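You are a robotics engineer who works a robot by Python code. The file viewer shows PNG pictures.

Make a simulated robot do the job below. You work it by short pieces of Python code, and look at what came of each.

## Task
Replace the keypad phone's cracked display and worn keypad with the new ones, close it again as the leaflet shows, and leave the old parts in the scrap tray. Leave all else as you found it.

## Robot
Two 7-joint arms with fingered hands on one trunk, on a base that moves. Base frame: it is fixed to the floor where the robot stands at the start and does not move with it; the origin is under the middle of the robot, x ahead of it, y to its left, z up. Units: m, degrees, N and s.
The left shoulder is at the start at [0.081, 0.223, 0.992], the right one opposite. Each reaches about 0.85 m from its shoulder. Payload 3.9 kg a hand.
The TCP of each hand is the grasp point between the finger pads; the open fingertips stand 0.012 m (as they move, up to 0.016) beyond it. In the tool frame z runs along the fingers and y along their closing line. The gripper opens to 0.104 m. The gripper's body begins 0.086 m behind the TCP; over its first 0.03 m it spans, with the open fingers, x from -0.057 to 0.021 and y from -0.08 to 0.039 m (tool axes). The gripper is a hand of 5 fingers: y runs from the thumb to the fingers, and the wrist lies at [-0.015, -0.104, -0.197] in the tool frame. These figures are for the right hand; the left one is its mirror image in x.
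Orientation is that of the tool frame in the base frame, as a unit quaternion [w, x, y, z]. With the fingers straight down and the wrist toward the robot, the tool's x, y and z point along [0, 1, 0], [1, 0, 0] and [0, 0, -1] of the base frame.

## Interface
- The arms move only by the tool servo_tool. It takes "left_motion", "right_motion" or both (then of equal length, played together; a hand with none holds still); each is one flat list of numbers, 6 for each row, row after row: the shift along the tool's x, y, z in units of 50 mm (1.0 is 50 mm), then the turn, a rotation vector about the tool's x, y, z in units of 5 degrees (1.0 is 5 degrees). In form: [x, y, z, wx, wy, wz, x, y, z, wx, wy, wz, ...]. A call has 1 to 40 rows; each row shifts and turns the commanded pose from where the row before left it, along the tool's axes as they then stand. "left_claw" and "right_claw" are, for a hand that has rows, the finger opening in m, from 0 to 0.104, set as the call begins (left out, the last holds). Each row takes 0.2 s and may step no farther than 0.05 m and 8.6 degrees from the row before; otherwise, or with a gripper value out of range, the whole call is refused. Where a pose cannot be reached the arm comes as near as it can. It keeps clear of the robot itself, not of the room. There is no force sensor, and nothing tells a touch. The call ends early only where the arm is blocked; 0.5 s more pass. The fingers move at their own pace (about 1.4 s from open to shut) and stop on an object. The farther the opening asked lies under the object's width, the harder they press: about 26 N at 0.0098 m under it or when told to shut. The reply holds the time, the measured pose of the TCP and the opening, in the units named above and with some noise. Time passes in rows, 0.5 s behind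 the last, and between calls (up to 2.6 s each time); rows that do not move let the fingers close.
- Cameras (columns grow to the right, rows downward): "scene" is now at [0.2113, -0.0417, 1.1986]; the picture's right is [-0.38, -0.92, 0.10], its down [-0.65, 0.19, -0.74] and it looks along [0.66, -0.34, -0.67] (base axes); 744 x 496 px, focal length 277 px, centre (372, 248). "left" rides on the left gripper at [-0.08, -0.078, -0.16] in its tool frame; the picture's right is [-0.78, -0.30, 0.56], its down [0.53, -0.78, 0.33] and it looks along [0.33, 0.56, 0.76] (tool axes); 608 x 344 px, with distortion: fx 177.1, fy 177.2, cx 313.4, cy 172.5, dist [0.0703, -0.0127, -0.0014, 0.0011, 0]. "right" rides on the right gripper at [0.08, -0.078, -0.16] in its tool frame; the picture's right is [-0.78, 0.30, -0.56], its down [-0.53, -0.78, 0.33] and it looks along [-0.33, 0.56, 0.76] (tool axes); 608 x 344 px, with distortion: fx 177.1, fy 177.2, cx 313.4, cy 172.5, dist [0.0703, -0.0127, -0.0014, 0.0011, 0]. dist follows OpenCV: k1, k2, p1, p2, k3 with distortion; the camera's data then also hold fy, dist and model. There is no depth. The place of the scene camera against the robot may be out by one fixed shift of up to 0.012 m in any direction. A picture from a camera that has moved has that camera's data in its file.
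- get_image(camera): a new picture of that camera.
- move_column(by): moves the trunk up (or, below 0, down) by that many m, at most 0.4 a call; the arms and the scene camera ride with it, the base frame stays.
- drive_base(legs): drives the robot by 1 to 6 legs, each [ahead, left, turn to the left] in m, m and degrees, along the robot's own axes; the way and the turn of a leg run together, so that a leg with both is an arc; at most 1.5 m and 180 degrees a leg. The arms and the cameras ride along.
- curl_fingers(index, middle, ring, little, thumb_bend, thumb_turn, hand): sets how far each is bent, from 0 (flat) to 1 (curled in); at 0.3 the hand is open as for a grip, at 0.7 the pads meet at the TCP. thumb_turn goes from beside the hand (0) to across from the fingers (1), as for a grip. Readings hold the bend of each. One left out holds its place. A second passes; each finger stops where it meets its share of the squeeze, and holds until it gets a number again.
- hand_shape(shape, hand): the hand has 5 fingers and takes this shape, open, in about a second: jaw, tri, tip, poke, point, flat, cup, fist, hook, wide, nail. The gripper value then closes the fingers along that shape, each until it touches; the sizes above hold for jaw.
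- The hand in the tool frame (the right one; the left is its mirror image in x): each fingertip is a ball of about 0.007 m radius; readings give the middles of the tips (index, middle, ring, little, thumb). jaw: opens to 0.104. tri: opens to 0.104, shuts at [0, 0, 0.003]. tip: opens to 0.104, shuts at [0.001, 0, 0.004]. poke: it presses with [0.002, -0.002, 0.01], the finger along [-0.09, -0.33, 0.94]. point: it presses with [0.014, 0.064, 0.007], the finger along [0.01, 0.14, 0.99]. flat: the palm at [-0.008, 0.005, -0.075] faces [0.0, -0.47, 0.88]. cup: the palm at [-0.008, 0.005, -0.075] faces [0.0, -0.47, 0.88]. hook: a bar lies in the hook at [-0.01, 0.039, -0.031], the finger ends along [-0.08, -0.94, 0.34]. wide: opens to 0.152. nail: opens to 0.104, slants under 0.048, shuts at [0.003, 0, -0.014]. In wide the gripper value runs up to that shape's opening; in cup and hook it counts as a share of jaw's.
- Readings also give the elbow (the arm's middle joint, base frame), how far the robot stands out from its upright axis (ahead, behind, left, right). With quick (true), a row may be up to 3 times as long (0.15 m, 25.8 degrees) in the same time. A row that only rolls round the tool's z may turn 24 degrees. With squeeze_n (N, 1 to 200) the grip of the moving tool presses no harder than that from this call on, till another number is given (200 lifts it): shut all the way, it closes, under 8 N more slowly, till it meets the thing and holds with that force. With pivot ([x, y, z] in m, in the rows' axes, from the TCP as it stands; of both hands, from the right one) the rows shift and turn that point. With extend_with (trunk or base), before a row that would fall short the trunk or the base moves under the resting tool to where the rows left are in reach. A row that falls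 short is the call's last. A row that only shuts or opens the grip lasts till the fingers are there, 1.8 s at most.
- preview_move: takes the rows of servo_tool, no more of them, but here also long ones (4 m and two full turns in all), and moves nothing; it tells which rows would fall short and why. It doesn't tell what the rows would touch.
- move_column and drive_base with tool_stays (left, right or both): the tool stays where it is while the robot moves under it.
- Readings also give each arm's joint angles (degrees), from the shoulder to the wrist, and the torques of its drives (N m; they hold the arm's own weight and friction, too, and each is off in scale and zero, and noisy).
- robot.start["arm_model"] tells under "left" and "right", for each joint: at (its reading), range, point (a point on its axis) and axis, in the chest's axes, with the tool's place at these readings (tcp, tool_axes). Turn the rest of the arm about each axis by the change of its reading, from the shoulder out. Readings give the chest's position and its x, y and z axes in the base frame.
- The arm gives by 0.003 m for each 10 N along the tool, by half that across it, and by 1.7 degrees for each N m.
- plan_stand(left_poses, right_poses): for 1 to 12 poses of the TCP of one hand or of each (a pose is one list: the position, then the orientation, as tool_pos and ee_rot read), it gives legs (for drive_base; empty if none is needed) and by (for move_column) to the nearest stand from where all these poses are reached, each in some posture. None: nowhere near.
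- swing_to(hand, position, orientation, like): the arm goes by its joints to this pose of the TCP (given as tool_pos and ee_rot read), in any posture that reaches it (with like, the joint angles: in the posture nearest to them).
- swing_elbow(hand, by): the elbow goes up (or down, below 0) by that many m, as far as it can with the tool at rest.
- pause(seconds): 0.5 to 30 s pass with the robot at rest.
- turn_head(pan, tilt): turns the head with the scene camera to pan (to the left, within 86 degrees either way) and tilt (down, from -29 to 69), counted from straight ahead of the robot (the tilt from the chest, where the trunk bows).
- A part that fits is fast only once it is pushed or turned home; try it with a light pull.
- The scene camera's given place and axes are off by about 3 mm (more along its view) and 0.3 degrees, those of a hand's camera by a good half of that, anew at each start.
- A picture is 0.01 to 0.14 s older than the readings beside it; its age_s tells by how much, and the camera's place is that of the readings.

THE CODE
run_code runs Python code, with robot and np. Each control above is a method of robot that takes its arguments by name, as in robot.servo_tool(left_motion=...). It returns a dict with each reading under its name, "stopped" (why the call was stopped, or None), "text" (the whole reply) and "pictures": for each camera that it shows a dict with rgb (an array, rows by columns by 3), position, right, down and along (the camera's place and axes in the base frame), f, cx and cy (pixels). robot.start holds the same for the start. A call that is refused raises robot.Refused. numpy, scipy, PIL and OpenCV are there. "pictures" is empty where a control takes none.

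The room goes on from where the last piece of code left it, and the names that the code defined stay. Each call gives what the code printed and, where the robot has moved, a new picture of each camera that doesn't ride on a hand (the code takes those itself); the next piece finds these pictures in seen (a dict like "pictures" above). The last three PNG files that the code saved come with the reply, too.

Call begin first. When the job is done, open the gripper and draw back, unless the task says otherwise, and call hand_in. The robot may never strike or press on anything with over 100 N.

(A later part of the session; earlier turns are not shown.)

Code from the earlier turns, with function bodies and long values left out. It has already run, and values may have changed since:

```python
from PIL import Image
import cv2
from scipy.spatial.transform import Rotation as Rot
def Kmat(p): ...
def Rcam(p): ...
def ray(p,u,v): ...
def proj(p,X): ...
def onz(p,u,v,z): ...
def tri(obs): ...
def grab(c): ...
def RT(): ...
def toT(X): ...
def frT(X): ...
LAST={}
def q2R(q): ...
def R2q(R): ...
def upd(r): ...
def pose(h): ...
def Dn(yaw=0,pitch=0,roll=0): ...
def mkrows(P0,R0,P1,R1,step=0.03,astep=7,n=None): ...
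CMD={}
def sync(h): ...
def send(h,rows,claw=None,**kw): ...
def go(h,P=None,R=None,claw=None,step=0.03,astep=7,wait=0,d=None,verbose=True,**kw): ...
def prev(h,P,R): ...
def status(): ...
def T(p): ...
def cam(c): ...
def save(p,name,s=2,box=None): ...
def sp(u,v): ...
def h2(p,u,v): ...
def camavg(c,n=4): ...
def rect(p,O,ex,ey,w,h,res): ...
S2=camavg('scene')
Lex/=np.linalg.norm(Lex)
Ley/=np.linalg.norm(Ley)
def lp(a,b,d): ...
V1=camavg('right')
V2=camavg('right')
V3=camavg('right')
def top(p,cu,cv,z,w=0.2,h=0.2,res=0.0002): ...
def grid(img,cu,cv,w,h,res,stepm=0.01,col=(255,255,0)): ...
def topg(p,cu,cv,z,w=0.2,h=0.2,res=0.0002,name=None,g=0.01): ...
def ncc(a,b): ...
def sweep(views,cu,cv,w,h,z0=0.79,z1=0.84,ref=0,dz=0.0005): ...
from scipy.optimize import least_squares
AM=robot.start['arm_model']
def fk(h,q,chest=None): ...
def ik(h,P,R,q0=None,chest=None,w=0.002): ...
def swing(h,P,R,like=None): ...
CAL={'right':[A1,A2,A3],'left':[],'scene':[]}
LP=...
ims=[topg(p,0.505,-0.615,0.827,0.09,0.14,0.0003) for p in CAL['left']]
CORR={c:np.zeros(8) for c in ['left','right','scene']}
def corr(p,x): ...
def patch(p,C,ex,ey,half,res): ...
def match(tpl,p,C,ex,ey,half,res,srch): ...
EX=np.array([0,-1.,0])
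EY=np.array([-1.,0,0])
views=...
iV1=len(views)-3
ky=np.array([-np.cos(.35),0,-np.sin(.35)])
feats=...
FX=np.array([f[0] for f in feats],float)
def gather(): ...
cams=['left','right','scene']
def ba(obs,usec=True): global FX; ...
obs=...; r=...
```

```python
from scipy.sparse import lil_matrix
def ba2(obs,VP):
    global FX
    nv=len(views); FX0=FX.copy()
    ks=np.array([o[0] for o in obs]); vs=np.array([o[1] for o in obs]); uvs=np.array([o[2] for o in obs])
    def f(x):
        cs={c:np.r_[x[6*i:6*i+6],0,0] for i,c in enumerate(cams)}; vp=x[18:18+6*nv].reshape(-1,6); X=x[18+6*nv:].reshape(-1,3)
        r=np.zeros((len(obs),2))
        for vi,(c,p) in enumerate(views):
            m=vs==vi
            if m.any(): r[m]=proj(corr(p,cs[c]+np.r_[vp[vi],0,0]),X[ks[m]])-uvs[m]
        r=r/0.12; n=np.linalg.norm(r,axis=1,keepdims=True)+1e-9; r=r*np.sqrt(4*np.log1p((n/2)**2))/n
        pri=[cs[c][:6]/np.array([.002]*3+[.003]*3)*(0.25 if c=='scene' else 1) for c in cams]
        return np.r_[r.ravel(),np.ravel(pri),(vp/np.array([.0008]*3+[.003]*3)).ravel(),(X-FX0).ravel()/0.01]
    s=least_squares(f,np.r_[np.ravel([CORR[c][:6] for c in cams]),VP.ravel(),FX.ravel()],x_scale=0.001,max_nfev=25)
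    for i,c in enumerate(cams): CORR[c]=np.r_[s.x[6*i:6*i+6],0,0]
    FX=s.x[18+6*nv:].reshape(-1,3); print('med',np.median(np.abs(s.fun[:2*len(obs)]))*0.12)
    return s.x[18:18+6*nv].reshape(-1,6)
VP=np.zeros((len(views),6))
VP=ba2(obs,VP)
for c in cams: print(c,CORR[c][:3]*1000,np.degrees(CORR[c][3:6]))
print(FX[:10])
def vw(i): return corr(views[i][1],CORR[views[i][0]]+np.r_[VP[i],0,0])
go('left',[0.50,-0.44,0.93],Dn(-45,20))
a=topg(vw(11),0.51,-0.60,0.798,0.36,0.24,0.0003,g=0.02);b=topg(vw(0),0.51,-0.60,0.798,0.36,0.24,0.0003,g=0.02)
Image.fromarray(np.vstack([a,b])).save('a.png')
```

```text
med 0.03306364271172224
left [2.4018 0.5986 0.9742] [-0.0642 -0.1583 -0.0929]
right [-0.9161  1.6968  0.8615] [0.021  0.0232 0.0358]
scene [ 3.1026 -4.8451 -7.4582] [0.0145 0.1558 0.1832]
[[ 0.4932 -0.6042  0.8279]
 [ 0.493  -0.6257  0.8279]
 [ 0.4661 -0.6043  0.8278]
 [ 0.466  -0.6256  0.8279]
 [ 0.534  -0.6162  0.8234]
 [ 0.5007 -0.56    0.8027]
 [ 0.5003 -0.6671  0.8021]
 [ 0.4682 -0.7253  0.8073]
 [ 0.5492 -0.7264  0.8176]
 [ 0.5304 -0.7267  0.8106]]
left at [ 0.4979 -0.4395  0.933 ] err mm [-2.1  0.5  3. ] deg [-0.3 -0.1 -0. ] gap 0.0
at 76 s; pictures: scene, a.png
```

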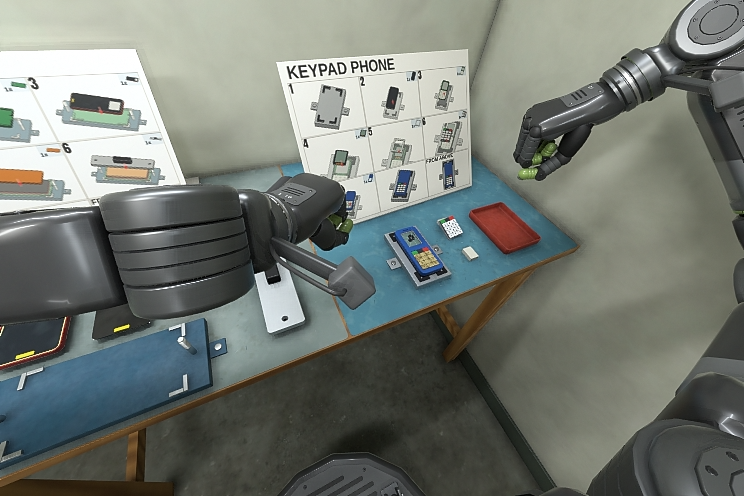

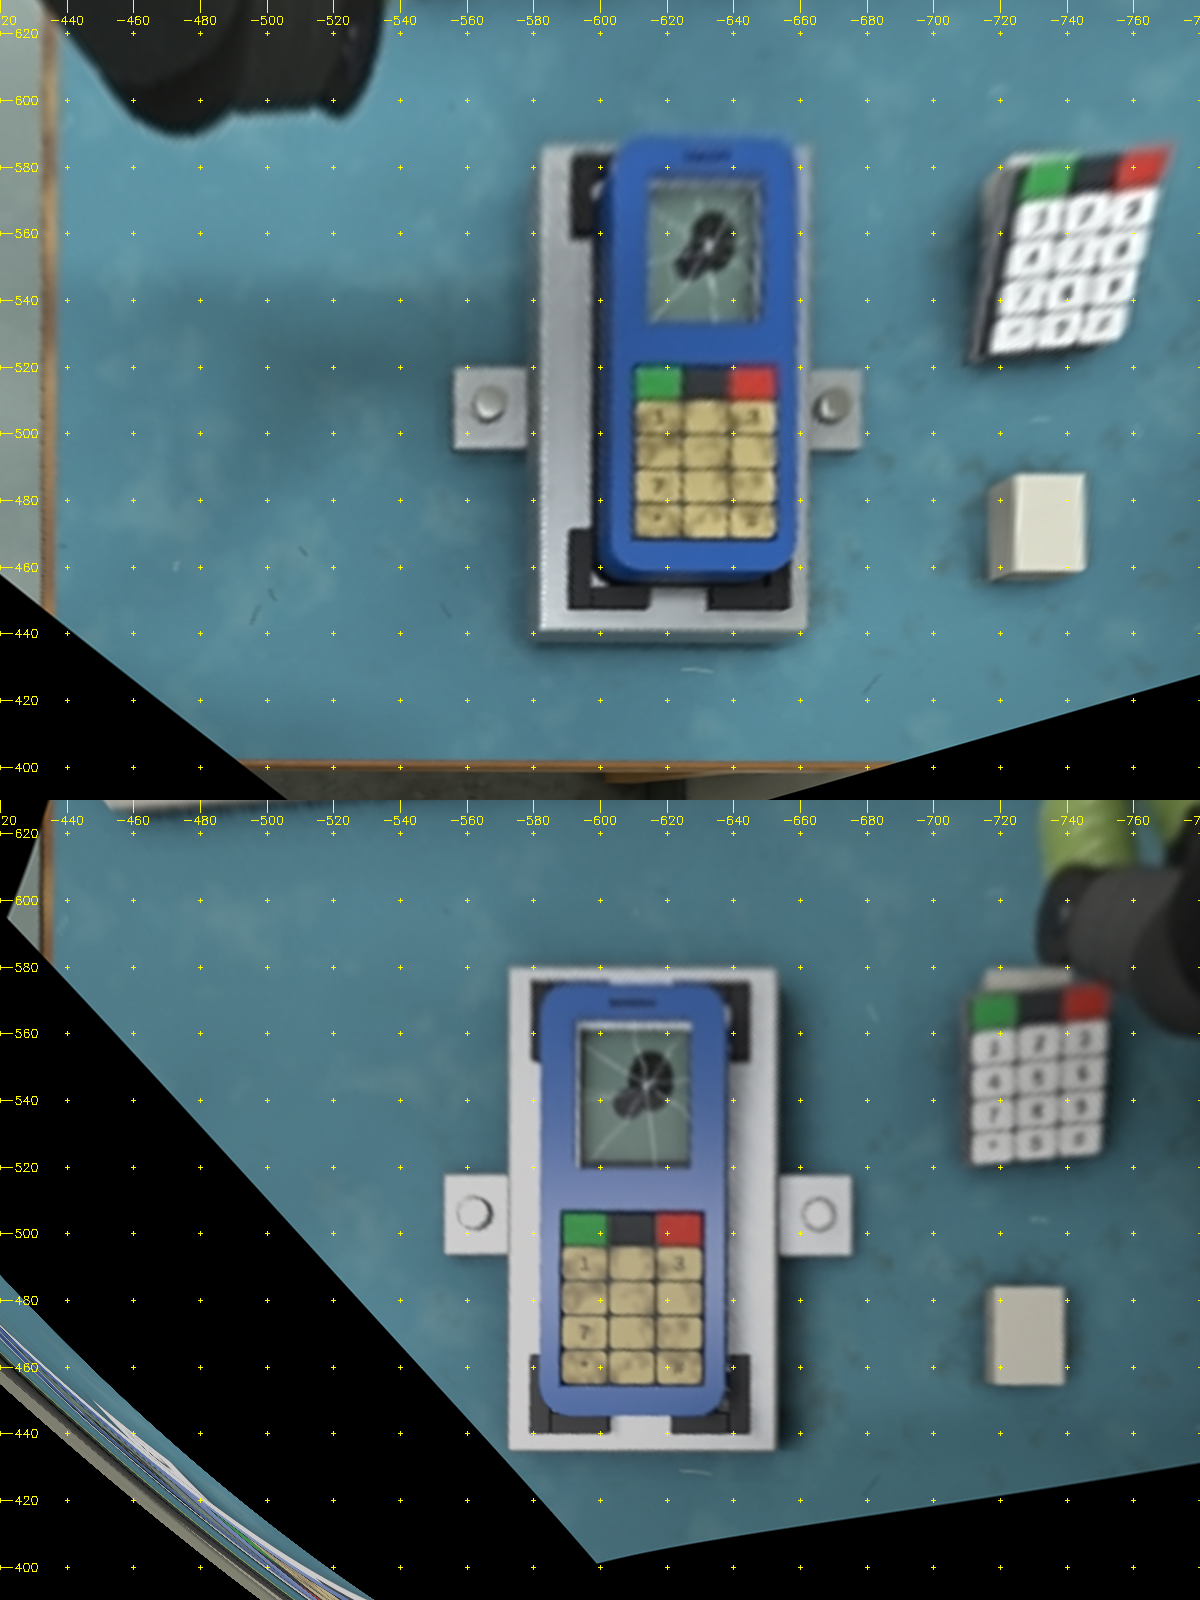

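```python
def hp(im):
    im=im.astype(np.float32); return cv2.GaussianBlur(im,(0,0),1.0)-cv2.GaussianBlur(im,(0,0),12)
def match(tpl,p,C,ex,ey,half,res,srch):
    im=patch(p,C,ex,ey,half+srch,res)
    m=cv2.matchTemplate(hp(im),tpl,cv2.TM_CCOEFF_NORMED)
    j,i=np.unravel_index(m.argmax(),m.shape)
    if i in(0,m.shape[1]-1) or j in(0,m.shape[0]-1): return None,0
    sub=lambda a,b,c:0.5*(a-c)/(a-2*b+c)
    di=i+sub(*m[j,i-1:i+2])-(m.shape[1]-1)/2; dj=j+sub(*m[j-1:j+2,i])-(m.shape[0]-1)/2
    return np.array(C)+res*(di*np.array(ex)+dj*np.array(ey)),float(m.max())
def mktpl(pr,C,ex,ey,half):
    res=half/35; return hp(patch(pr,C,ex,ey,half+20*res,res))[20:-20,20:-20].copy()
new=[(0.424,-0.629,0.008,11),(0.425,-0.681,0.011,11),(0.501,-0.732,0.009,0),(0.454,-0.503,0.016,11),(0.447,-0.554,0.009,11),(0.46,-0.475,0.012,11),(0.565,-0.682,0.012,0),(0.597,-0.555,0.012,11),(0.478,-0.688,0.012,0),(0.53,-0.69,0.012,0),(0.42,-0.58,0.012,11),(0.485,-0.52,0.018,11),(0.60,-0.62,0.014,0),(0.435,-0.73,0.014,11),(0.406,-0.438,0.014,10)]
for u,v,hf,ref in new:
    o=vw(ref)['position']; C=np.array([u,v,0.798]); C=o+(C-o)*(0.7995-o[2])/(0.798-o[2])
    feats.append((C,EX,EY,hf,ref)); FX=np.vstack([FX,C])
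def visible(pc,C):
    d=(C-pc['position'])@Rcam(pc); uv=proj(pc,C)[0]
    return d[2]>0.03 and np.hypot(d[0],d[1])/d[2]<1.9 and 12<uv[0]<pc['rgb'].shape[1]-12 and 12<uv[1]<pc['rgb'].shape[0]-12
def gather():
    global TPL
    obs=[];TPL=[]
    for k,(C,ex,ey,half,ref) in enumerate(feats):
        C=FX[k]; tpl=mktpl(vw(ref),C,ex,ey,half); TPL.append(tpl); res=half/35
        for vi in range(len(views)):
            pc=vw(vi)
            if not visible(pc,C): continue
            X,s=match(tpl,pc,C,ex,ey,half,res,int(0.003/res)*res)
            if s>0.68: obs.append((k,vi,proj(pc,X)[0]))
    return obs
obs=gather(); VP=ba2(obs,VP); obs=gather()
for c in cams: print(c,CORR[c][:3]*1000,np.degrees(CORR[c][3:6]))
for k in list(range(10))+list(range(22,len(feats))): print(k,FX[k],sum(o[0]==k for o in obs))
LM=[k for k in range(len(feats)) if sum(o[0]==k for o in obs)>=4]
def reg(c,n=4,verbose=True,p=None):
    p=camavg(c,n) if p is None else p
    pc=corr(p,CORR[c]); m=[]
    for k in LM:
        _,ex,ey,half,_=feats[k]; res=half/35
        if not visible(pc,FX[k]): continue
        X,s=match(TPL[k],pc,FX[k],ex,ey,half,res,int(0.005/res)*res)
        if s>0.68: m.append((k,proj(pc,X)[0]))
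    if len(m)<2: print(c,'no registration'); return pc
    ks=[k for k,_ in m]; uv=np.array([u for _,u in m])
    def f(x,sc):
        r=(proj(corr(pc,np.r_[x,0,0]),FX[ks])-uv)/0.15; nn=np.linalg.norm(r,axis=1,keepdims=True)+1e-9
        r=r*np.sqrt(sc*sc*np.log1p((nn/sc)**2))/nn
        return np.r_[r.ravel(),x/np.array([.001]*3+[.003]*3)]
    x=np.zeros(6)
    for sc in (10,2): x=least_squares(f,x,x_scale=0.001,args=(sc,)).x
    q=corr(pc,np.r_[x,0,0]); e=np.linalg.norm(proj(q,FX[ks])-uv,axis=1)
    q['raw']=p; q['pre']=pc
    if c!='scene':
        P,Rr=pose(c); A=Rcam(q)@Rcam(pc).T
        q['tcp']=(q['position']+A@(P-pc['position']),A@Rr); q['read']=(P,Rr)
        if verbose: print(c,'reg n',len(m),'in',int((e<0.5).sum()),'med',np.median(e).round(2),'true tcp',q['tcp'][0],'minus read mm',((q['tcp'][0]-P)*1000).round(1))
    elif verbose: print(c,'reg n',len(m),'med',np.median(e).round(2))
    return q
L=reg('left');R=reg('right');S=reg('scene')
```

```text
med 0.04111172454298586
left [2.2497 0.4397 1.0279] [-0.0697 -0.1501 -0.0854]
right [-0.9474  1.6365  0.9003] [0.0196 0.0451 0.0461]
scene [ 3.4112 -4.7345 -7.4067] [0.0365 0.1266 0.1943]
0 [ 0.4933 -0.6041  0.828 ] 15
1 [ 0.4931 -0.6258  0.8282] 15
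2 [ 0.4663 -0.6042  0.828 ] 16
3 [ 0.4661 -0.6256  0.8282] 14
4 [ 0.5339 -0.6163  0.8237] 17
5 [ 0.5006 -0.5601  0.8029] 15
6 [ 0.5002 -0.667   0.8025] 9
7 [ 0.4683 -0.7252  0.8075] 15
8 [ 0.5491 -0.7264  0.8177] 15
9 [ 0.5303 -0.7267  0.8108] 15
22 [ 0.4239 -0.6287  0.799 ] 11
23 [ 0.4249 -0.6804  0.799 ] 13
24 [ 0.501  -0.7319  0.7988] 13
25 [ 0.4537 -0.5031  0.7992] 13
26 [ 0.4469 -0.5539  0.7991] 11
27 [ 0.4597 -0.4752  0.7991] 12
28 [ 0.5641 -0.6819  0.7992] 6
29 [ 0.5954 -0.5546  0.7994] 12
30 [ 0.4782 -0.6877  0.7989] 14
31 [ 0.5296 -0.6894  0.7992] 8
32 [ 0.4195 -0.5798  0.7993] 2
33 [ 0.4844 -0.5199  0.7993] 13
34 [ 0.5987 -0.6204  0.7989] 4
35 [ 0.4354 -0.7281  0.7995] 1
36 [ 0.4062 -0.4376  0.7992] 10
left reg n 26 in 26 med 0.11 true tcp [ 0.4988 -0.4394  0.9327] minus read mm [ 0.9  0.1 -0.3]
right reg n 24 in 23 med 0.13 true tcp [ 0.4716 -0.7581  0.9804] minus read mm [-0.2  1.7 -0.4]
scene reg n 24 med 0.09
at 76 s; pictures: none, as the robot has not moved
```

```python
go('left',[0.45,-0.25,0.98],Dn(-10,10))
go('left',[0.42,0.12,0.98],Dn(0,10))
status()
upd(robot.turn_head(pan=45,tilt=30))
L=corr(camavg('left'),CORR['left']);S=corr(camavg('scene'),CORR['scene']);save(L,'a.png');save(S,'b.png')
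```

```text
left at [ 0.4475 -0.2496  0.9801] err mm [-2.5  0.4  0.1] deg [-0.5  0.2 -0.1] gap 0.0
left at [ 0.4454 -0.1807  0.9812] err mm [  25.4 -300.7    1.2] deg [-0.2  0.2 -8.3] gap 0.0
robot x, y, heading [0.1687, -0.2668, 21.1]
stands out [0.479, 0.433, 0.534, 0.614]
trunk travel left (down, up) [-0.146, 0.246]
left_joint angles [120.0, 50.4, -68.6, 144.0, -101.7, 97.4, -96.5]
right_joint angles [82.9, 84.8, -39.0, 91.4, 118.6, -97.1, -44.6]
left [ 0.4454 -0.1807  0.9812] elbow [0.3458 0.1532 1.0919]
right [ 0.4703 -0.7601  0.9799] elbow [ 0.1717 -0.8602  1.0172]
at 81 s; pictures: scene, a.png, b.png
```

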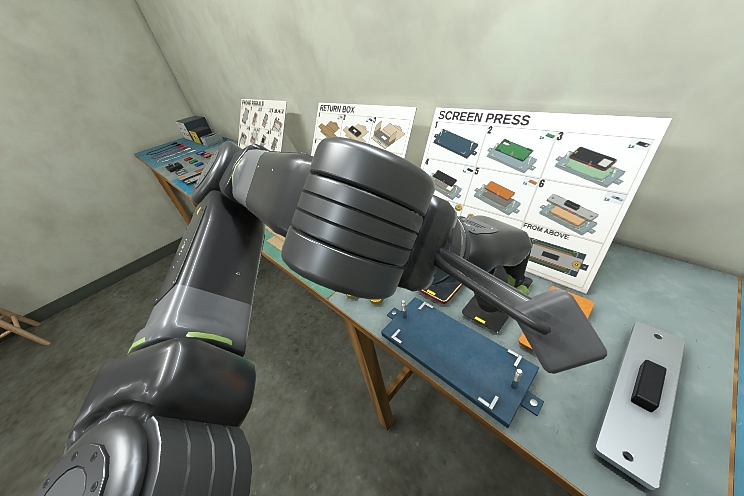

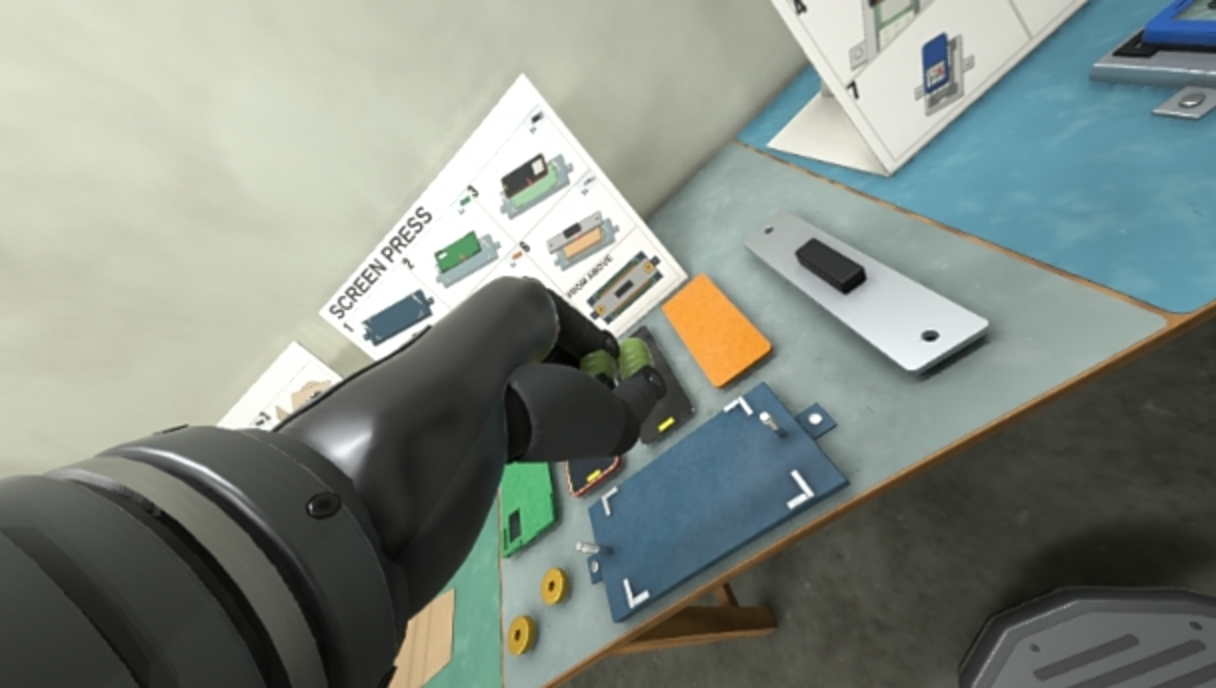

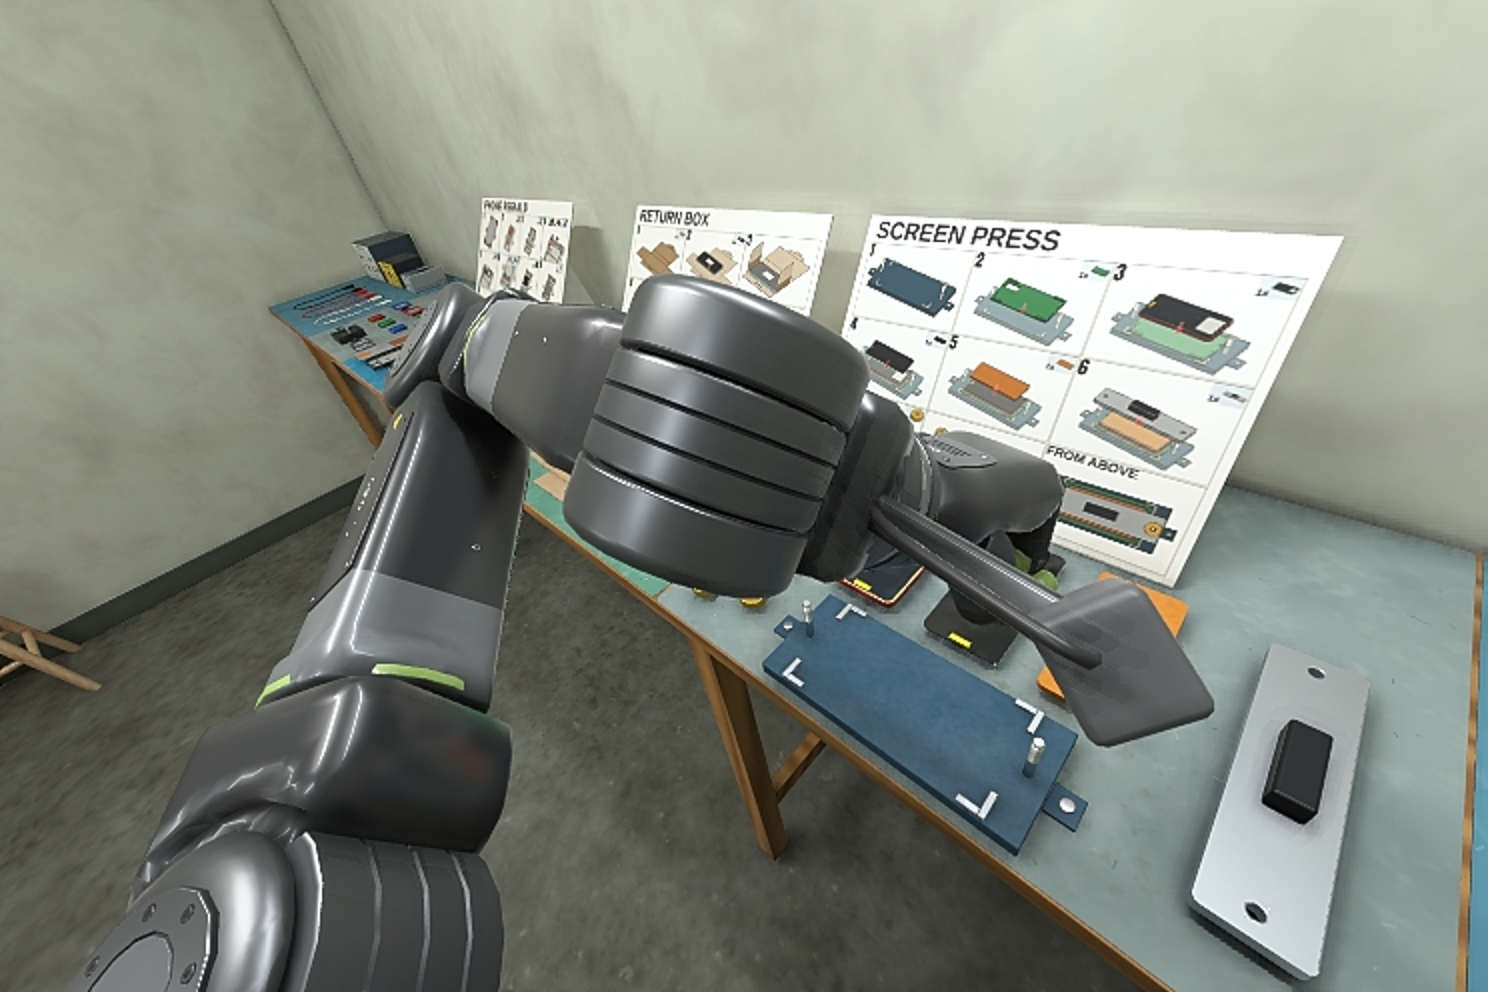

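```python
def extra(r):
    ls=[l for l in r['text'].split('\n') if not any(l.startswith(k) for k in ['clock','left_','right_','trunk travel','robot x','stands out','chest','head pan'])]
    if ls: print('MSG:',' | '.join(ls))
def upd(r):
    if 'left_tool_pos' in r: LAST.update(r)
    if r.get('stopped'): print('STOPPED:',r['stopped'])
    extra(r)
    return r
_go=go
def go(h,*a,**k):
    r=_go(h,*a,**k)
    if np.linalg.norm(pose(h)[0]-CMD[h][0])>0.012:
        print('FELL SHORT, resync'); sync(h); raise RuntimeError('short')
    return r
sync('left')
go('left',[0.52,-0.17,0.97],Dn(-10,0))
go('left',[0.52,0.10,0.97],Dn(-10,0))
go('left',[0.50,0.30,0.95],Dn(-10,0))
status()
L=corr(camavg('left'),CORR['left']);save(L,'a.png')
```

```text
MSG: left joints allow a turn about the tool's z of: [40.0, -310.0]
left at [ 0.5193 -0.1707  0.9716] err mm [-0.7 -0.7  1.6] deg [0.3 0.  0.1] gap 0.0
MSG: left joints allow a turn about the tool's z of: [0.0, -150.0]
left at [0.5157 0.0969 0.9703] err mm [-4.3 -3.1  0.3] deg [0.  0.2 0.3] gap 0.0
MSG: left hand out of reach, approached as far as the arm can: row 2 (row 2: joint 7 at its end (1 is at the shoulder); short by 0.01 m and 0.0 degrees) | left joints allow a turn about the tool's z of: [0.0, -140.0]
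left at [0.513  0.145  0.9647] err mm [  13.  -155.    14.7] deg [0.  0.2 0.1] gap 0.0
FELL SHORT, resync
Traceback (most recent call last):
  File "code29", line 19, in <module>
    go('left',[0.50,0.30,0.95],Dn(-10,0))
    ~~^^^^^^^^^^^^^^^^^^^^^^^^^^^^^^^^^^^
  File "code29", line 14, in go
    print('FELL SHORT, resync'); sync(h); raise RuntimeError('short')
                                          ^^^^^^^^^^^^^^^^^^^^^^^^^^^
RuntimeError: short
at 86 s; pictures: scene
```

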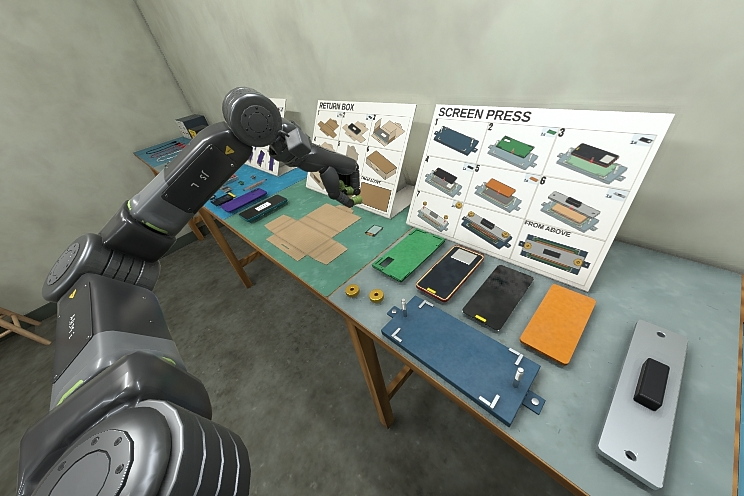

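```python
status()
S=corr(camavg('scene'),CORR['scene']);save(S,'a.png',6,(290,170,470,310))
L=corr(camavg('left'),CORR['left']);save(L,'b.png')
print(onz(S,374,231,0.802))
rng=np.random.default_rng(0)
def iks(h,P,R,n=12,chest=None):
    rg=np.array(AM[h]['range']); out=[]
    for i in range(n):
        q,e,el=ik(h,np.array(P,float),R,q0=rng.uniform(rg[:,0],rg[:,1])*0.8,chest=chest)
        if e<0.001 and not any(np.abs(q-o[0]).max()<25 for o in out): out.append((q,el))
    for q,el in out: print('   ',q,el,'margin',np.minimum(q-rg[:,0],rg[:,1]-q).min())
for yaw in [-20,0,20,45,70]:
    print(yaw); iks('left',[0.62,0.225,0.80],Dn(yaw),8)
```

```text
robot x, y, heading [0.1687, -0.2667, 21.1]
stands out [0.495, 0.434, 0.609, 0.612]
trunk travel left (down, up) [-0.146, 0.246]
left_joint angles [109.1, 90.5, -68.6, 105.9, -86.6, 80.3, -172.9]
right_joint angles [83.5, 84.6, -38.6, 91.3, 118.5, -97.7, -44.2]
left [0.513  0.145  0.9647] elbow [0.1496 0.2396 1.0223]
right [ 0.4709 -0.7584  0.981 ] elbow [ 0.1752 -0.8588  1.0163]
[0.6389 0.2266 0.802 ]
-20
    [ 111.   10.  105.   72.  -67.  -85. -105.] [ 0.451 -0.012  1.059] margin 30.0
    [-30. 121.   4.  72. -15.  36. 121.] [0.267 0.191 1.129] margin 26.0
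    [ 88.  77. -75.  72. -76.  57. 150.] [0.228 0.228 0.996] margin 22.0
    [ 64.  73. -40.  72.  93. -65. -29.] [0.231 0.222 0.959] margin 50.0
    [ -33.  139.  -19.   72. -144.  -39.  -91.] [0.323 0.132 1.171] margin 8.0
0
    [ 66.  77. -48.  82.  80. -58.   2.] [0.214 0.229 0.974] margin 57.0
    [  44.   51.    7.   82. -129.   85.  169.] [0.259 0.169 0.851] margin 3.0
    [117.   5. 110.  82. 111.  70.  86.] [ 0.451 -0.042  1.088] margin 28.0
20
    [116.  -2. 110.  88. 113.  58. 102.] [ 0.455 -0.079  1.087] margin 21.0
    [ 73.  78. -57.  88.  65. -61.  33.] [0.215 0.23  0.982] margin 54.0
    [-27. 112.  18.  88.  83. -37.  42.] [0.232 0.214 1.102] margin 35.0
45
    [ 84.  75. -70.  91.  52. -75.  64.] [0.239 0.223 0.987] margin 40.0
    [119.  -7. 113.  91. 102.  40. 131.] [ 0.451 -0.111  1.098] margin 16.0
    [-31. 117.  22.  91.  71. -51.  79.] [0.258 0.201 1.114] margin 30.0
    [ 68.   1.  49.  91. -36. -88. -17.] [ 0.412 -0.067  0.841] margin 24.0
70
    [ 97.  68. -85.  86.  51. -89.  89.] [0.277 0.209 1.002] margin 26.0
    [ 69.  -1.  45.  86. -53. -87.  11.] [ 0.415 -0.078  0.843] margin 22.0
    [  64.    5.   37.   86.  135.   93. -164.] [ 0.4   -0.05   0.825] margin 8.0
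at 86 s; pictures: a.png, b.png
```

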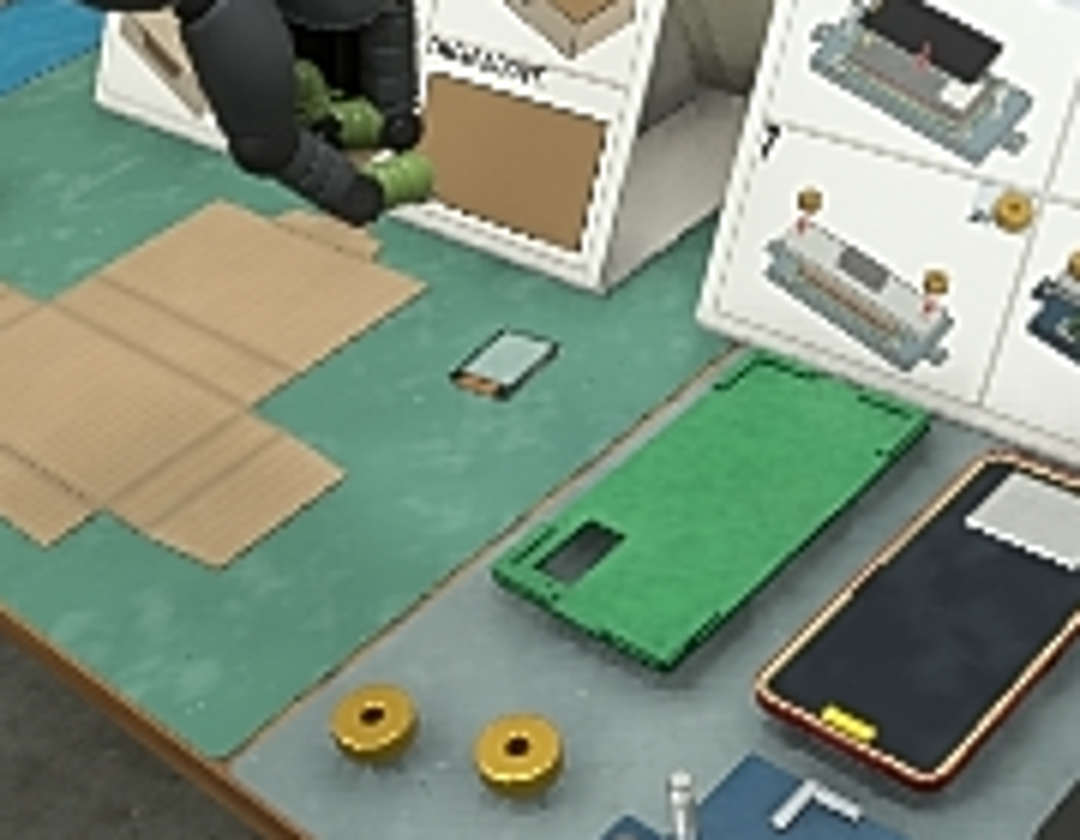

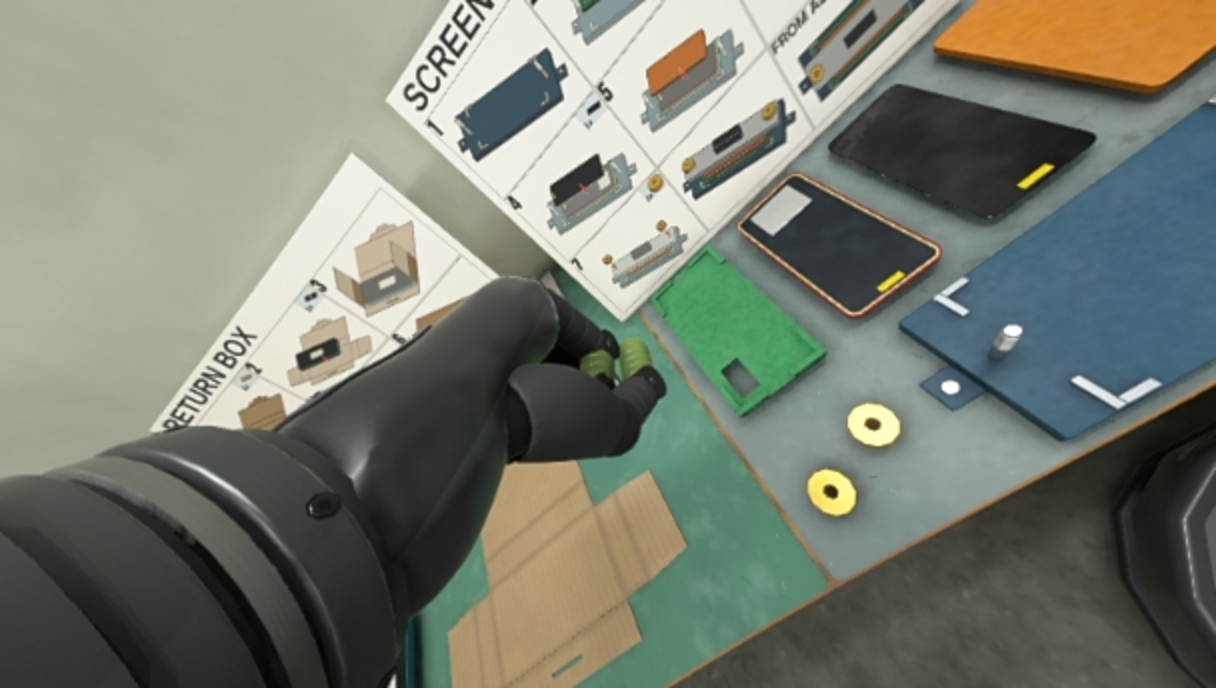

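```python
def extra(r):
    ls=[l for l in r['text'].split('\n') if not any(l.startswith(k) for k in ['clock','left_','right_','trunk travel','robot x','stands out','chest','head pan','left joints allow','right joints allow'])]
    if ls: print('MSG:',' | '.join(ls))
go('left',[0.52,0.08,0.97],Dn(-10,0))
go('left',[0.52,-0.17,0.97],Dn(-10,0))
go('left',[0.53,-0.46,0.90],Dn(-35,25))
upd(robot.turn_head(pan=-35,tilt=40))
go('right',[0.50,-0.615,0.91],Dn(90))
for sh in ['nail','tip','tri']:
    upd(robot.hand_shape(shape=sh,hand='right'))
    print(sh,LAST['right_fingertips'],LAST['right_finger_gap'])
    ims=[]
    for g in [0.06,0.045,0.035]:
        go('right',claw=g,wait=3,verbose=False)
        print('  ',g,LAST['right_finger_gap'],LAST['right_fingertips'][0],LAST['right_fingertips'][1],LAST['right_fingertips'][4],LAST['right_bend'])
        ims.append((cam('left')['rgb'],cam('right')['rgb']))
    Image.fromarray(np.vstack([np.hstack(i) for i in ims])).save(sh+'.png')
status()
```

```text
left at [0.5209 0.0804 0.971 ] err mm [0.9 0.4 1. ] deg [0.2 0.1 0.3] gap 0.0
left at [ 0.5224 -0.1687  0.9706] err mm [2.4 1.3 0.6] deg [0.2 0.1 0.3] gap 0.0
left at [ 0.5333 -0.4593  0.9004] err mm [3.3 0.7 0.4] deg [ 0.1 -0.2  0.5] gap 0.0
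right at [ 0.5001 -0.6121  0.9101] err mm [0.1 2.9 0.1] deg [ 0.   0.1 -0.1] gap 0.0001
nail [[0.0009, 0.054, 0.0042], [-0.0093, -0.0042, -0.0481], [-0.0252, -0.0083, -0.0562], [-0.0361, -0.0093, -0.0624], [0.0017, -0.0575, 0.0034]] 0.0972
   0.06 0.0604 [-0.0004, 0.0373, -0.0043] [-0.0088, -0.0047, -0.0471] [-0.0002, -0.0381, -0.0058] [0.5, 0.93, 0.95, 0.96, 0.38, 1.0]
   0.045 0.0455 [0.0008, 0.0298, -0.0141] [-0.0088, -0.0047, -0.0471] [0.0006, -0.0306, -0.015] [0.62, 0.93, 0.95, 0.96, 0.4, 1.0]
   0.035 0.0354 [0.0023, 0.025, -0.0136] [-0.0088, -0.0047, -0.0471] [0.0018, -0.0247, -0.0155] [0.68, 0.93, 0.95, 0.96, 0.48, 1.0]
tip [[0.0002, 0.055, 0.0028], [-0.0088, -0.0047, -0.0471], [-0.026, -0.0063, -0.0553], [-0.0363, -0.0074, -0.0618], [0.0018, -0.0574, 0.0021]] 0.0953
   0.06 0.061 [-0.0006, 0.0367, 0.0037] [-0.0088, -0.0047, -0.0471] [-0.0004, -0.0375, 0.0023] [0.46, 0.93, 0.95, 0.96, 0.47, 1.0]
   0.045 0.0423 [-0.0004, 0.029, 0.004] [-0.0088, -0.0047, -0.0471] [0.0004, -0.0298, 0.003] [0.52, 0.93, 0.95, 0.96, 0.54, 1.0]
   0.035 0.0351 [-0.0002, 0.0248, 0.0041] [-0.0088, -0.0047, -0.0471] [0.0008, -0.025, 0.003] [0.56, 0.93, 0.95, 0.96, 0.56, 1.0]
tri [[0.0082, 0.0584, 0.0026], [-0.0095, 0.0541, 0.0039], [-0.026, -0.0063, -0.0553], [-0.0359, -0.0081, -0.0624], [-0.0001, -0.0593, 0.0021]] 0.1009
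   0.06 0.0592 [0.0089, 0.0371, 0.0039] [-0.0092, 0.0368, 0.0041] [-0.0002, -0.0382, 0.0038] [0.47, 0.47, 0.95, 0.96, 0.48, 1.0]
   0.045 0.0452 [0.0092, 0.0293, 0.0043] [-0.0088, 0.0293, 0.0034] [0.0003, -0.0312, 0.0036] [0.53, 0.53, 0.95, 0.96, 0.51, 1.0]
   0.035 0.0348 [0.0102, 0.0243, 0.0038] [-0.0086, 0.0259, 0.0039] [-0.0001, -0.0263, 0.003] [0.56, 0.57, 0.95, 0.96, 0.56, 1.0]
robot x, y, heading [0.1687, -0.2668, 21.1]
stands out [0.509, 0.433, 0.323, 0.593]
trunk travel left (down, up) [-0.144, 0.247]
left_joint angles [102.8, 10.6, -86.5, 116.4, -148.2, 75.5, -101.7]
right_joint angles [78.7, 65.9, -41.7, 100.4, 116.7, -96.4, -51.3]
left [ 0.5333 -0.4594  0.9005] elbow [ 0.4583 -0.0479  1.0207]
right [ 0.5002 -0.6122  0.9099] elbow [ 0.2646 -0.8257  0.9712]
at 112 s; pictures: scene, nail.png, tip.png, tri.png
```

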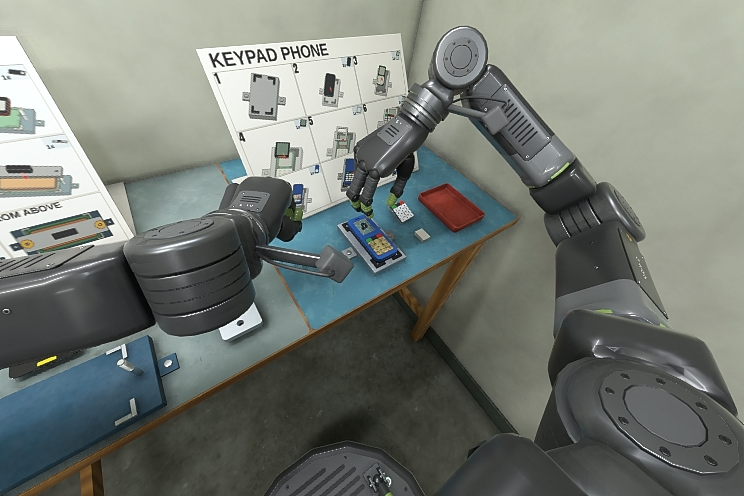

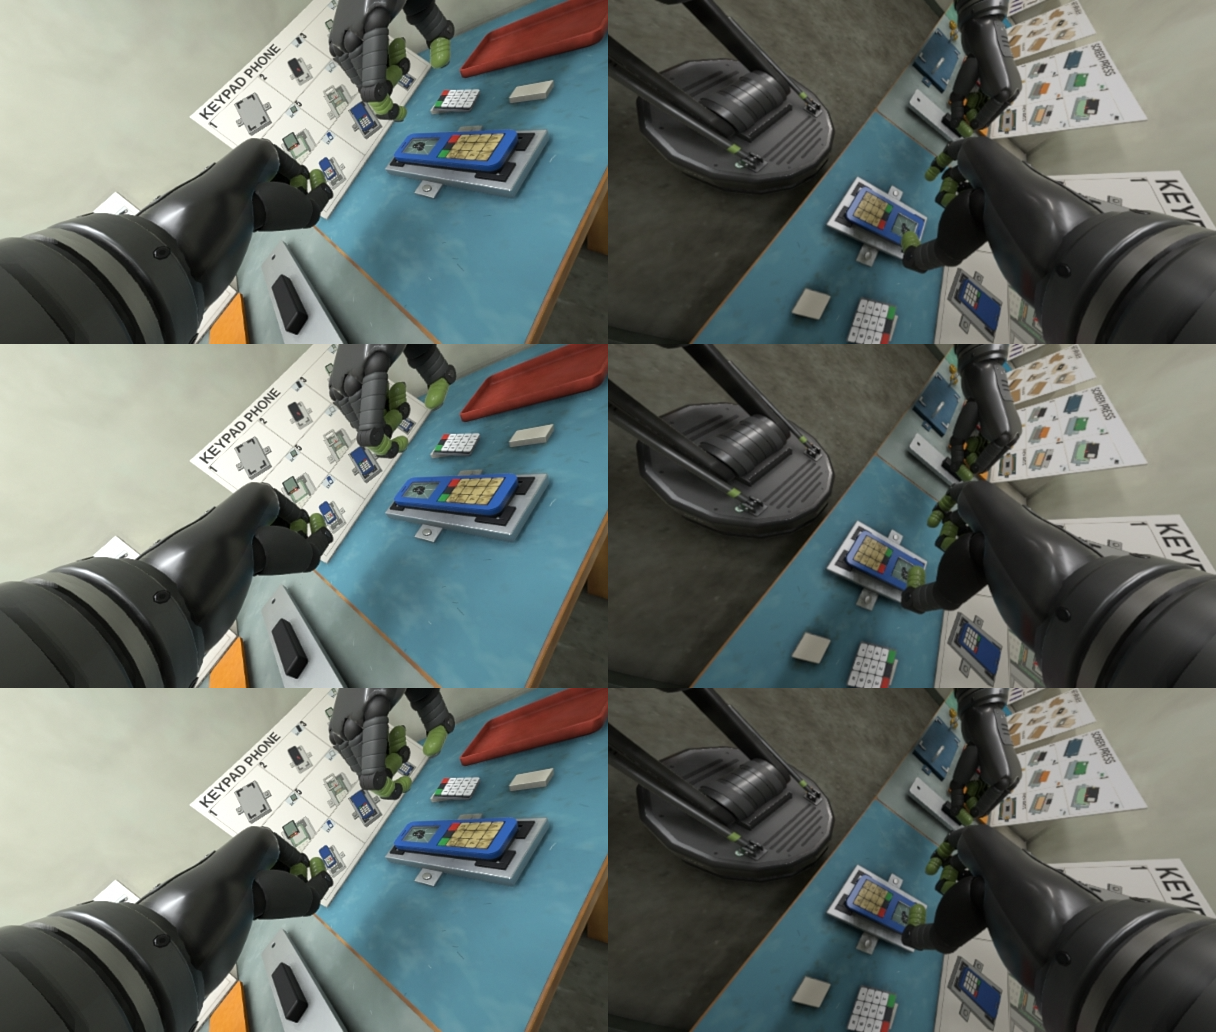

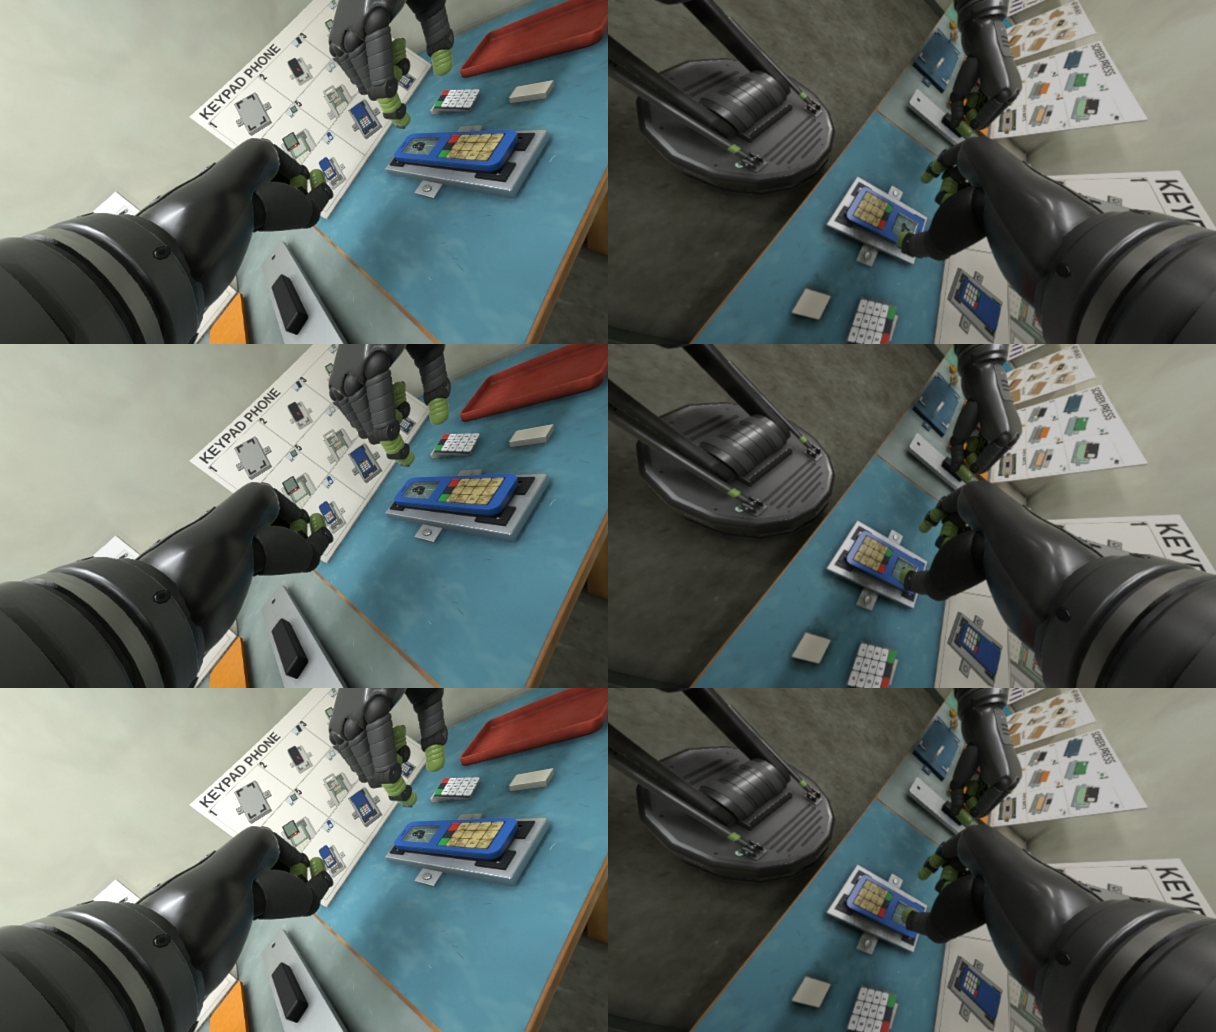

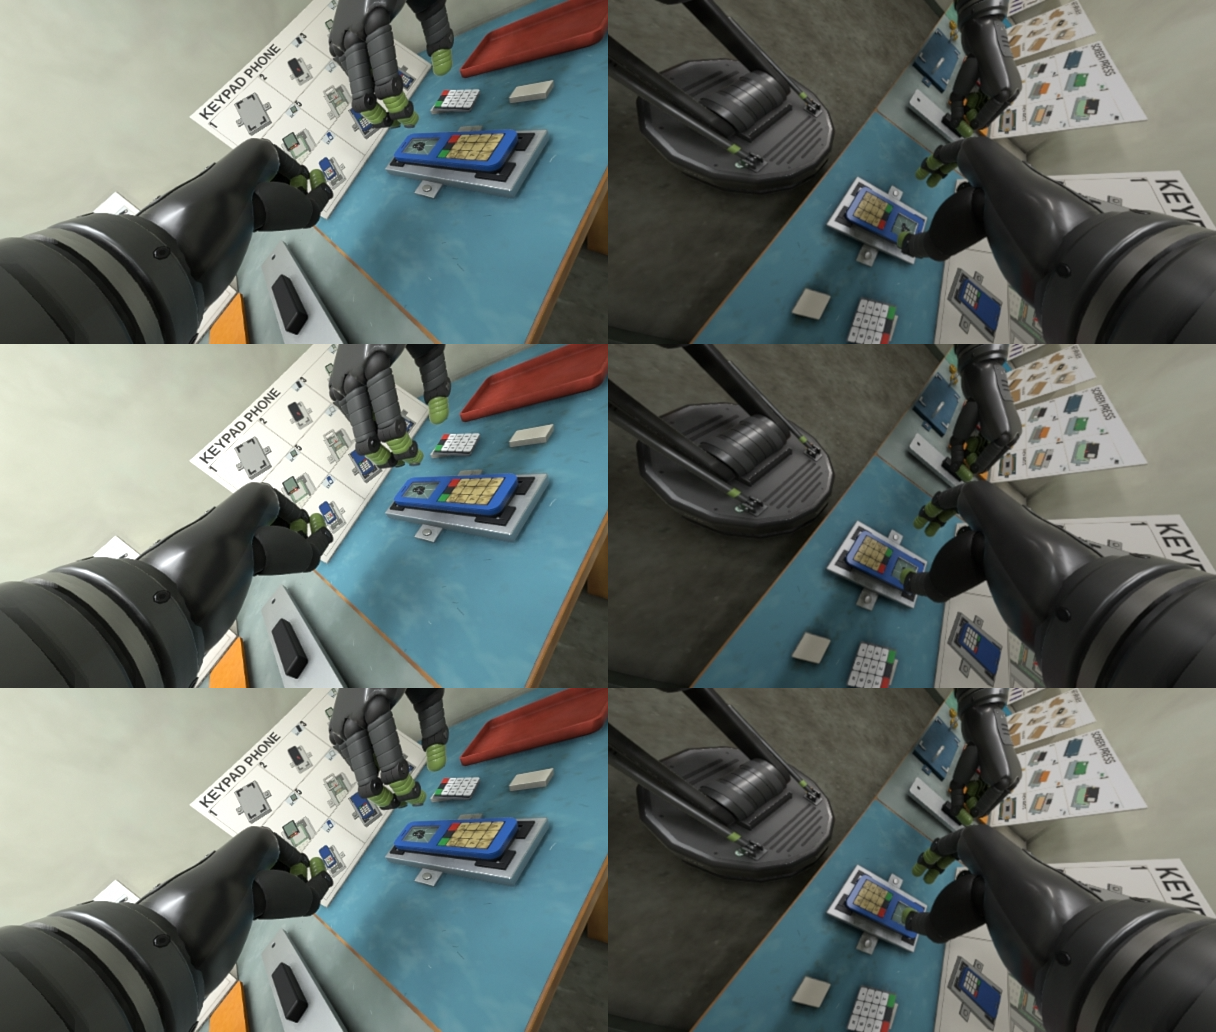

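```python
def side(p,axis,val,c,z,w=0.14,h=0.04,res=0.0001,g=0.005,flip=False):
    "view of a vertical plane; axis 'v': plane v=val seen from the left (u grows to the left); axis 'u': plane u=val seen from the robot"
    if axis=='v': O=[c+w/2,val,z+h/2]; ex=[-1,0,0]
    else: O=[val,c+w/2,z+h/2]; ex=[0,-1,0]
    im=np.ascontiguousarray(rect(p,O,ex,[0,0,-1],w,h,res)); col=(255,255,0)
    for zz in np.arange(np.ceil((z-h/2)/g),np.floor((z+h/2)/g)+1)*g:
        y=int(round((z+h/2-zz)/res)); cv2.putText(im,'%.0f'%(zz*1000),(2,y+4),0,0.4,col,1)
        for cc in np.arange(np.ceil((c-w/2)/0.01),np.floor((c+w/2)/0.01)+1)*0.01:
            x=int(round((c+w/2-cc)/res)); cv2.drawMarker(im,(x,y),col,cv2.MARKER_CROSS,5,1); cv2.putText(im,'%.0f'%(cc*1000),(x-14,12),0,0.4,col,1)
    return im
def stack(ims,name,horiz=False):
    ax=0 if horiz else 1; m=max(i.shape[ax] for i in ims)
    ims=[np.pad(i,((0,m-i.shape[0] if horiz else 4),(0,4 if horiz else m-i.shape[1]),(0,0))) for i in ims]
    Image.fromarray(np.hstack(ims) if horiz else np.vstack(ims)).save(name)
stack([topg(vw(i),0.502,-0.615,0.828,0.07,0.13,0.00012,g=0.005*2) for i in (0,5)],'a.png',True)
L=reg('left')
stack([side(L,'v',-0.5905,0.502,0.818),side(vw(13),'v',-0.5905,0.502,0.818),side(vw(1),'u',0.446,-0.615,0.818,w=0.08),side(vw(2),'v',-0.6395,0.502,0.818)],'b.png')
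```

```text
left reg n 23 in 23 med 0.1 true tcp [ 0.5331 -0.4596  0.9007] minus read mm [-0.2 -0.2  0.2]
at 112 s; pictures: a.png, b.png
```

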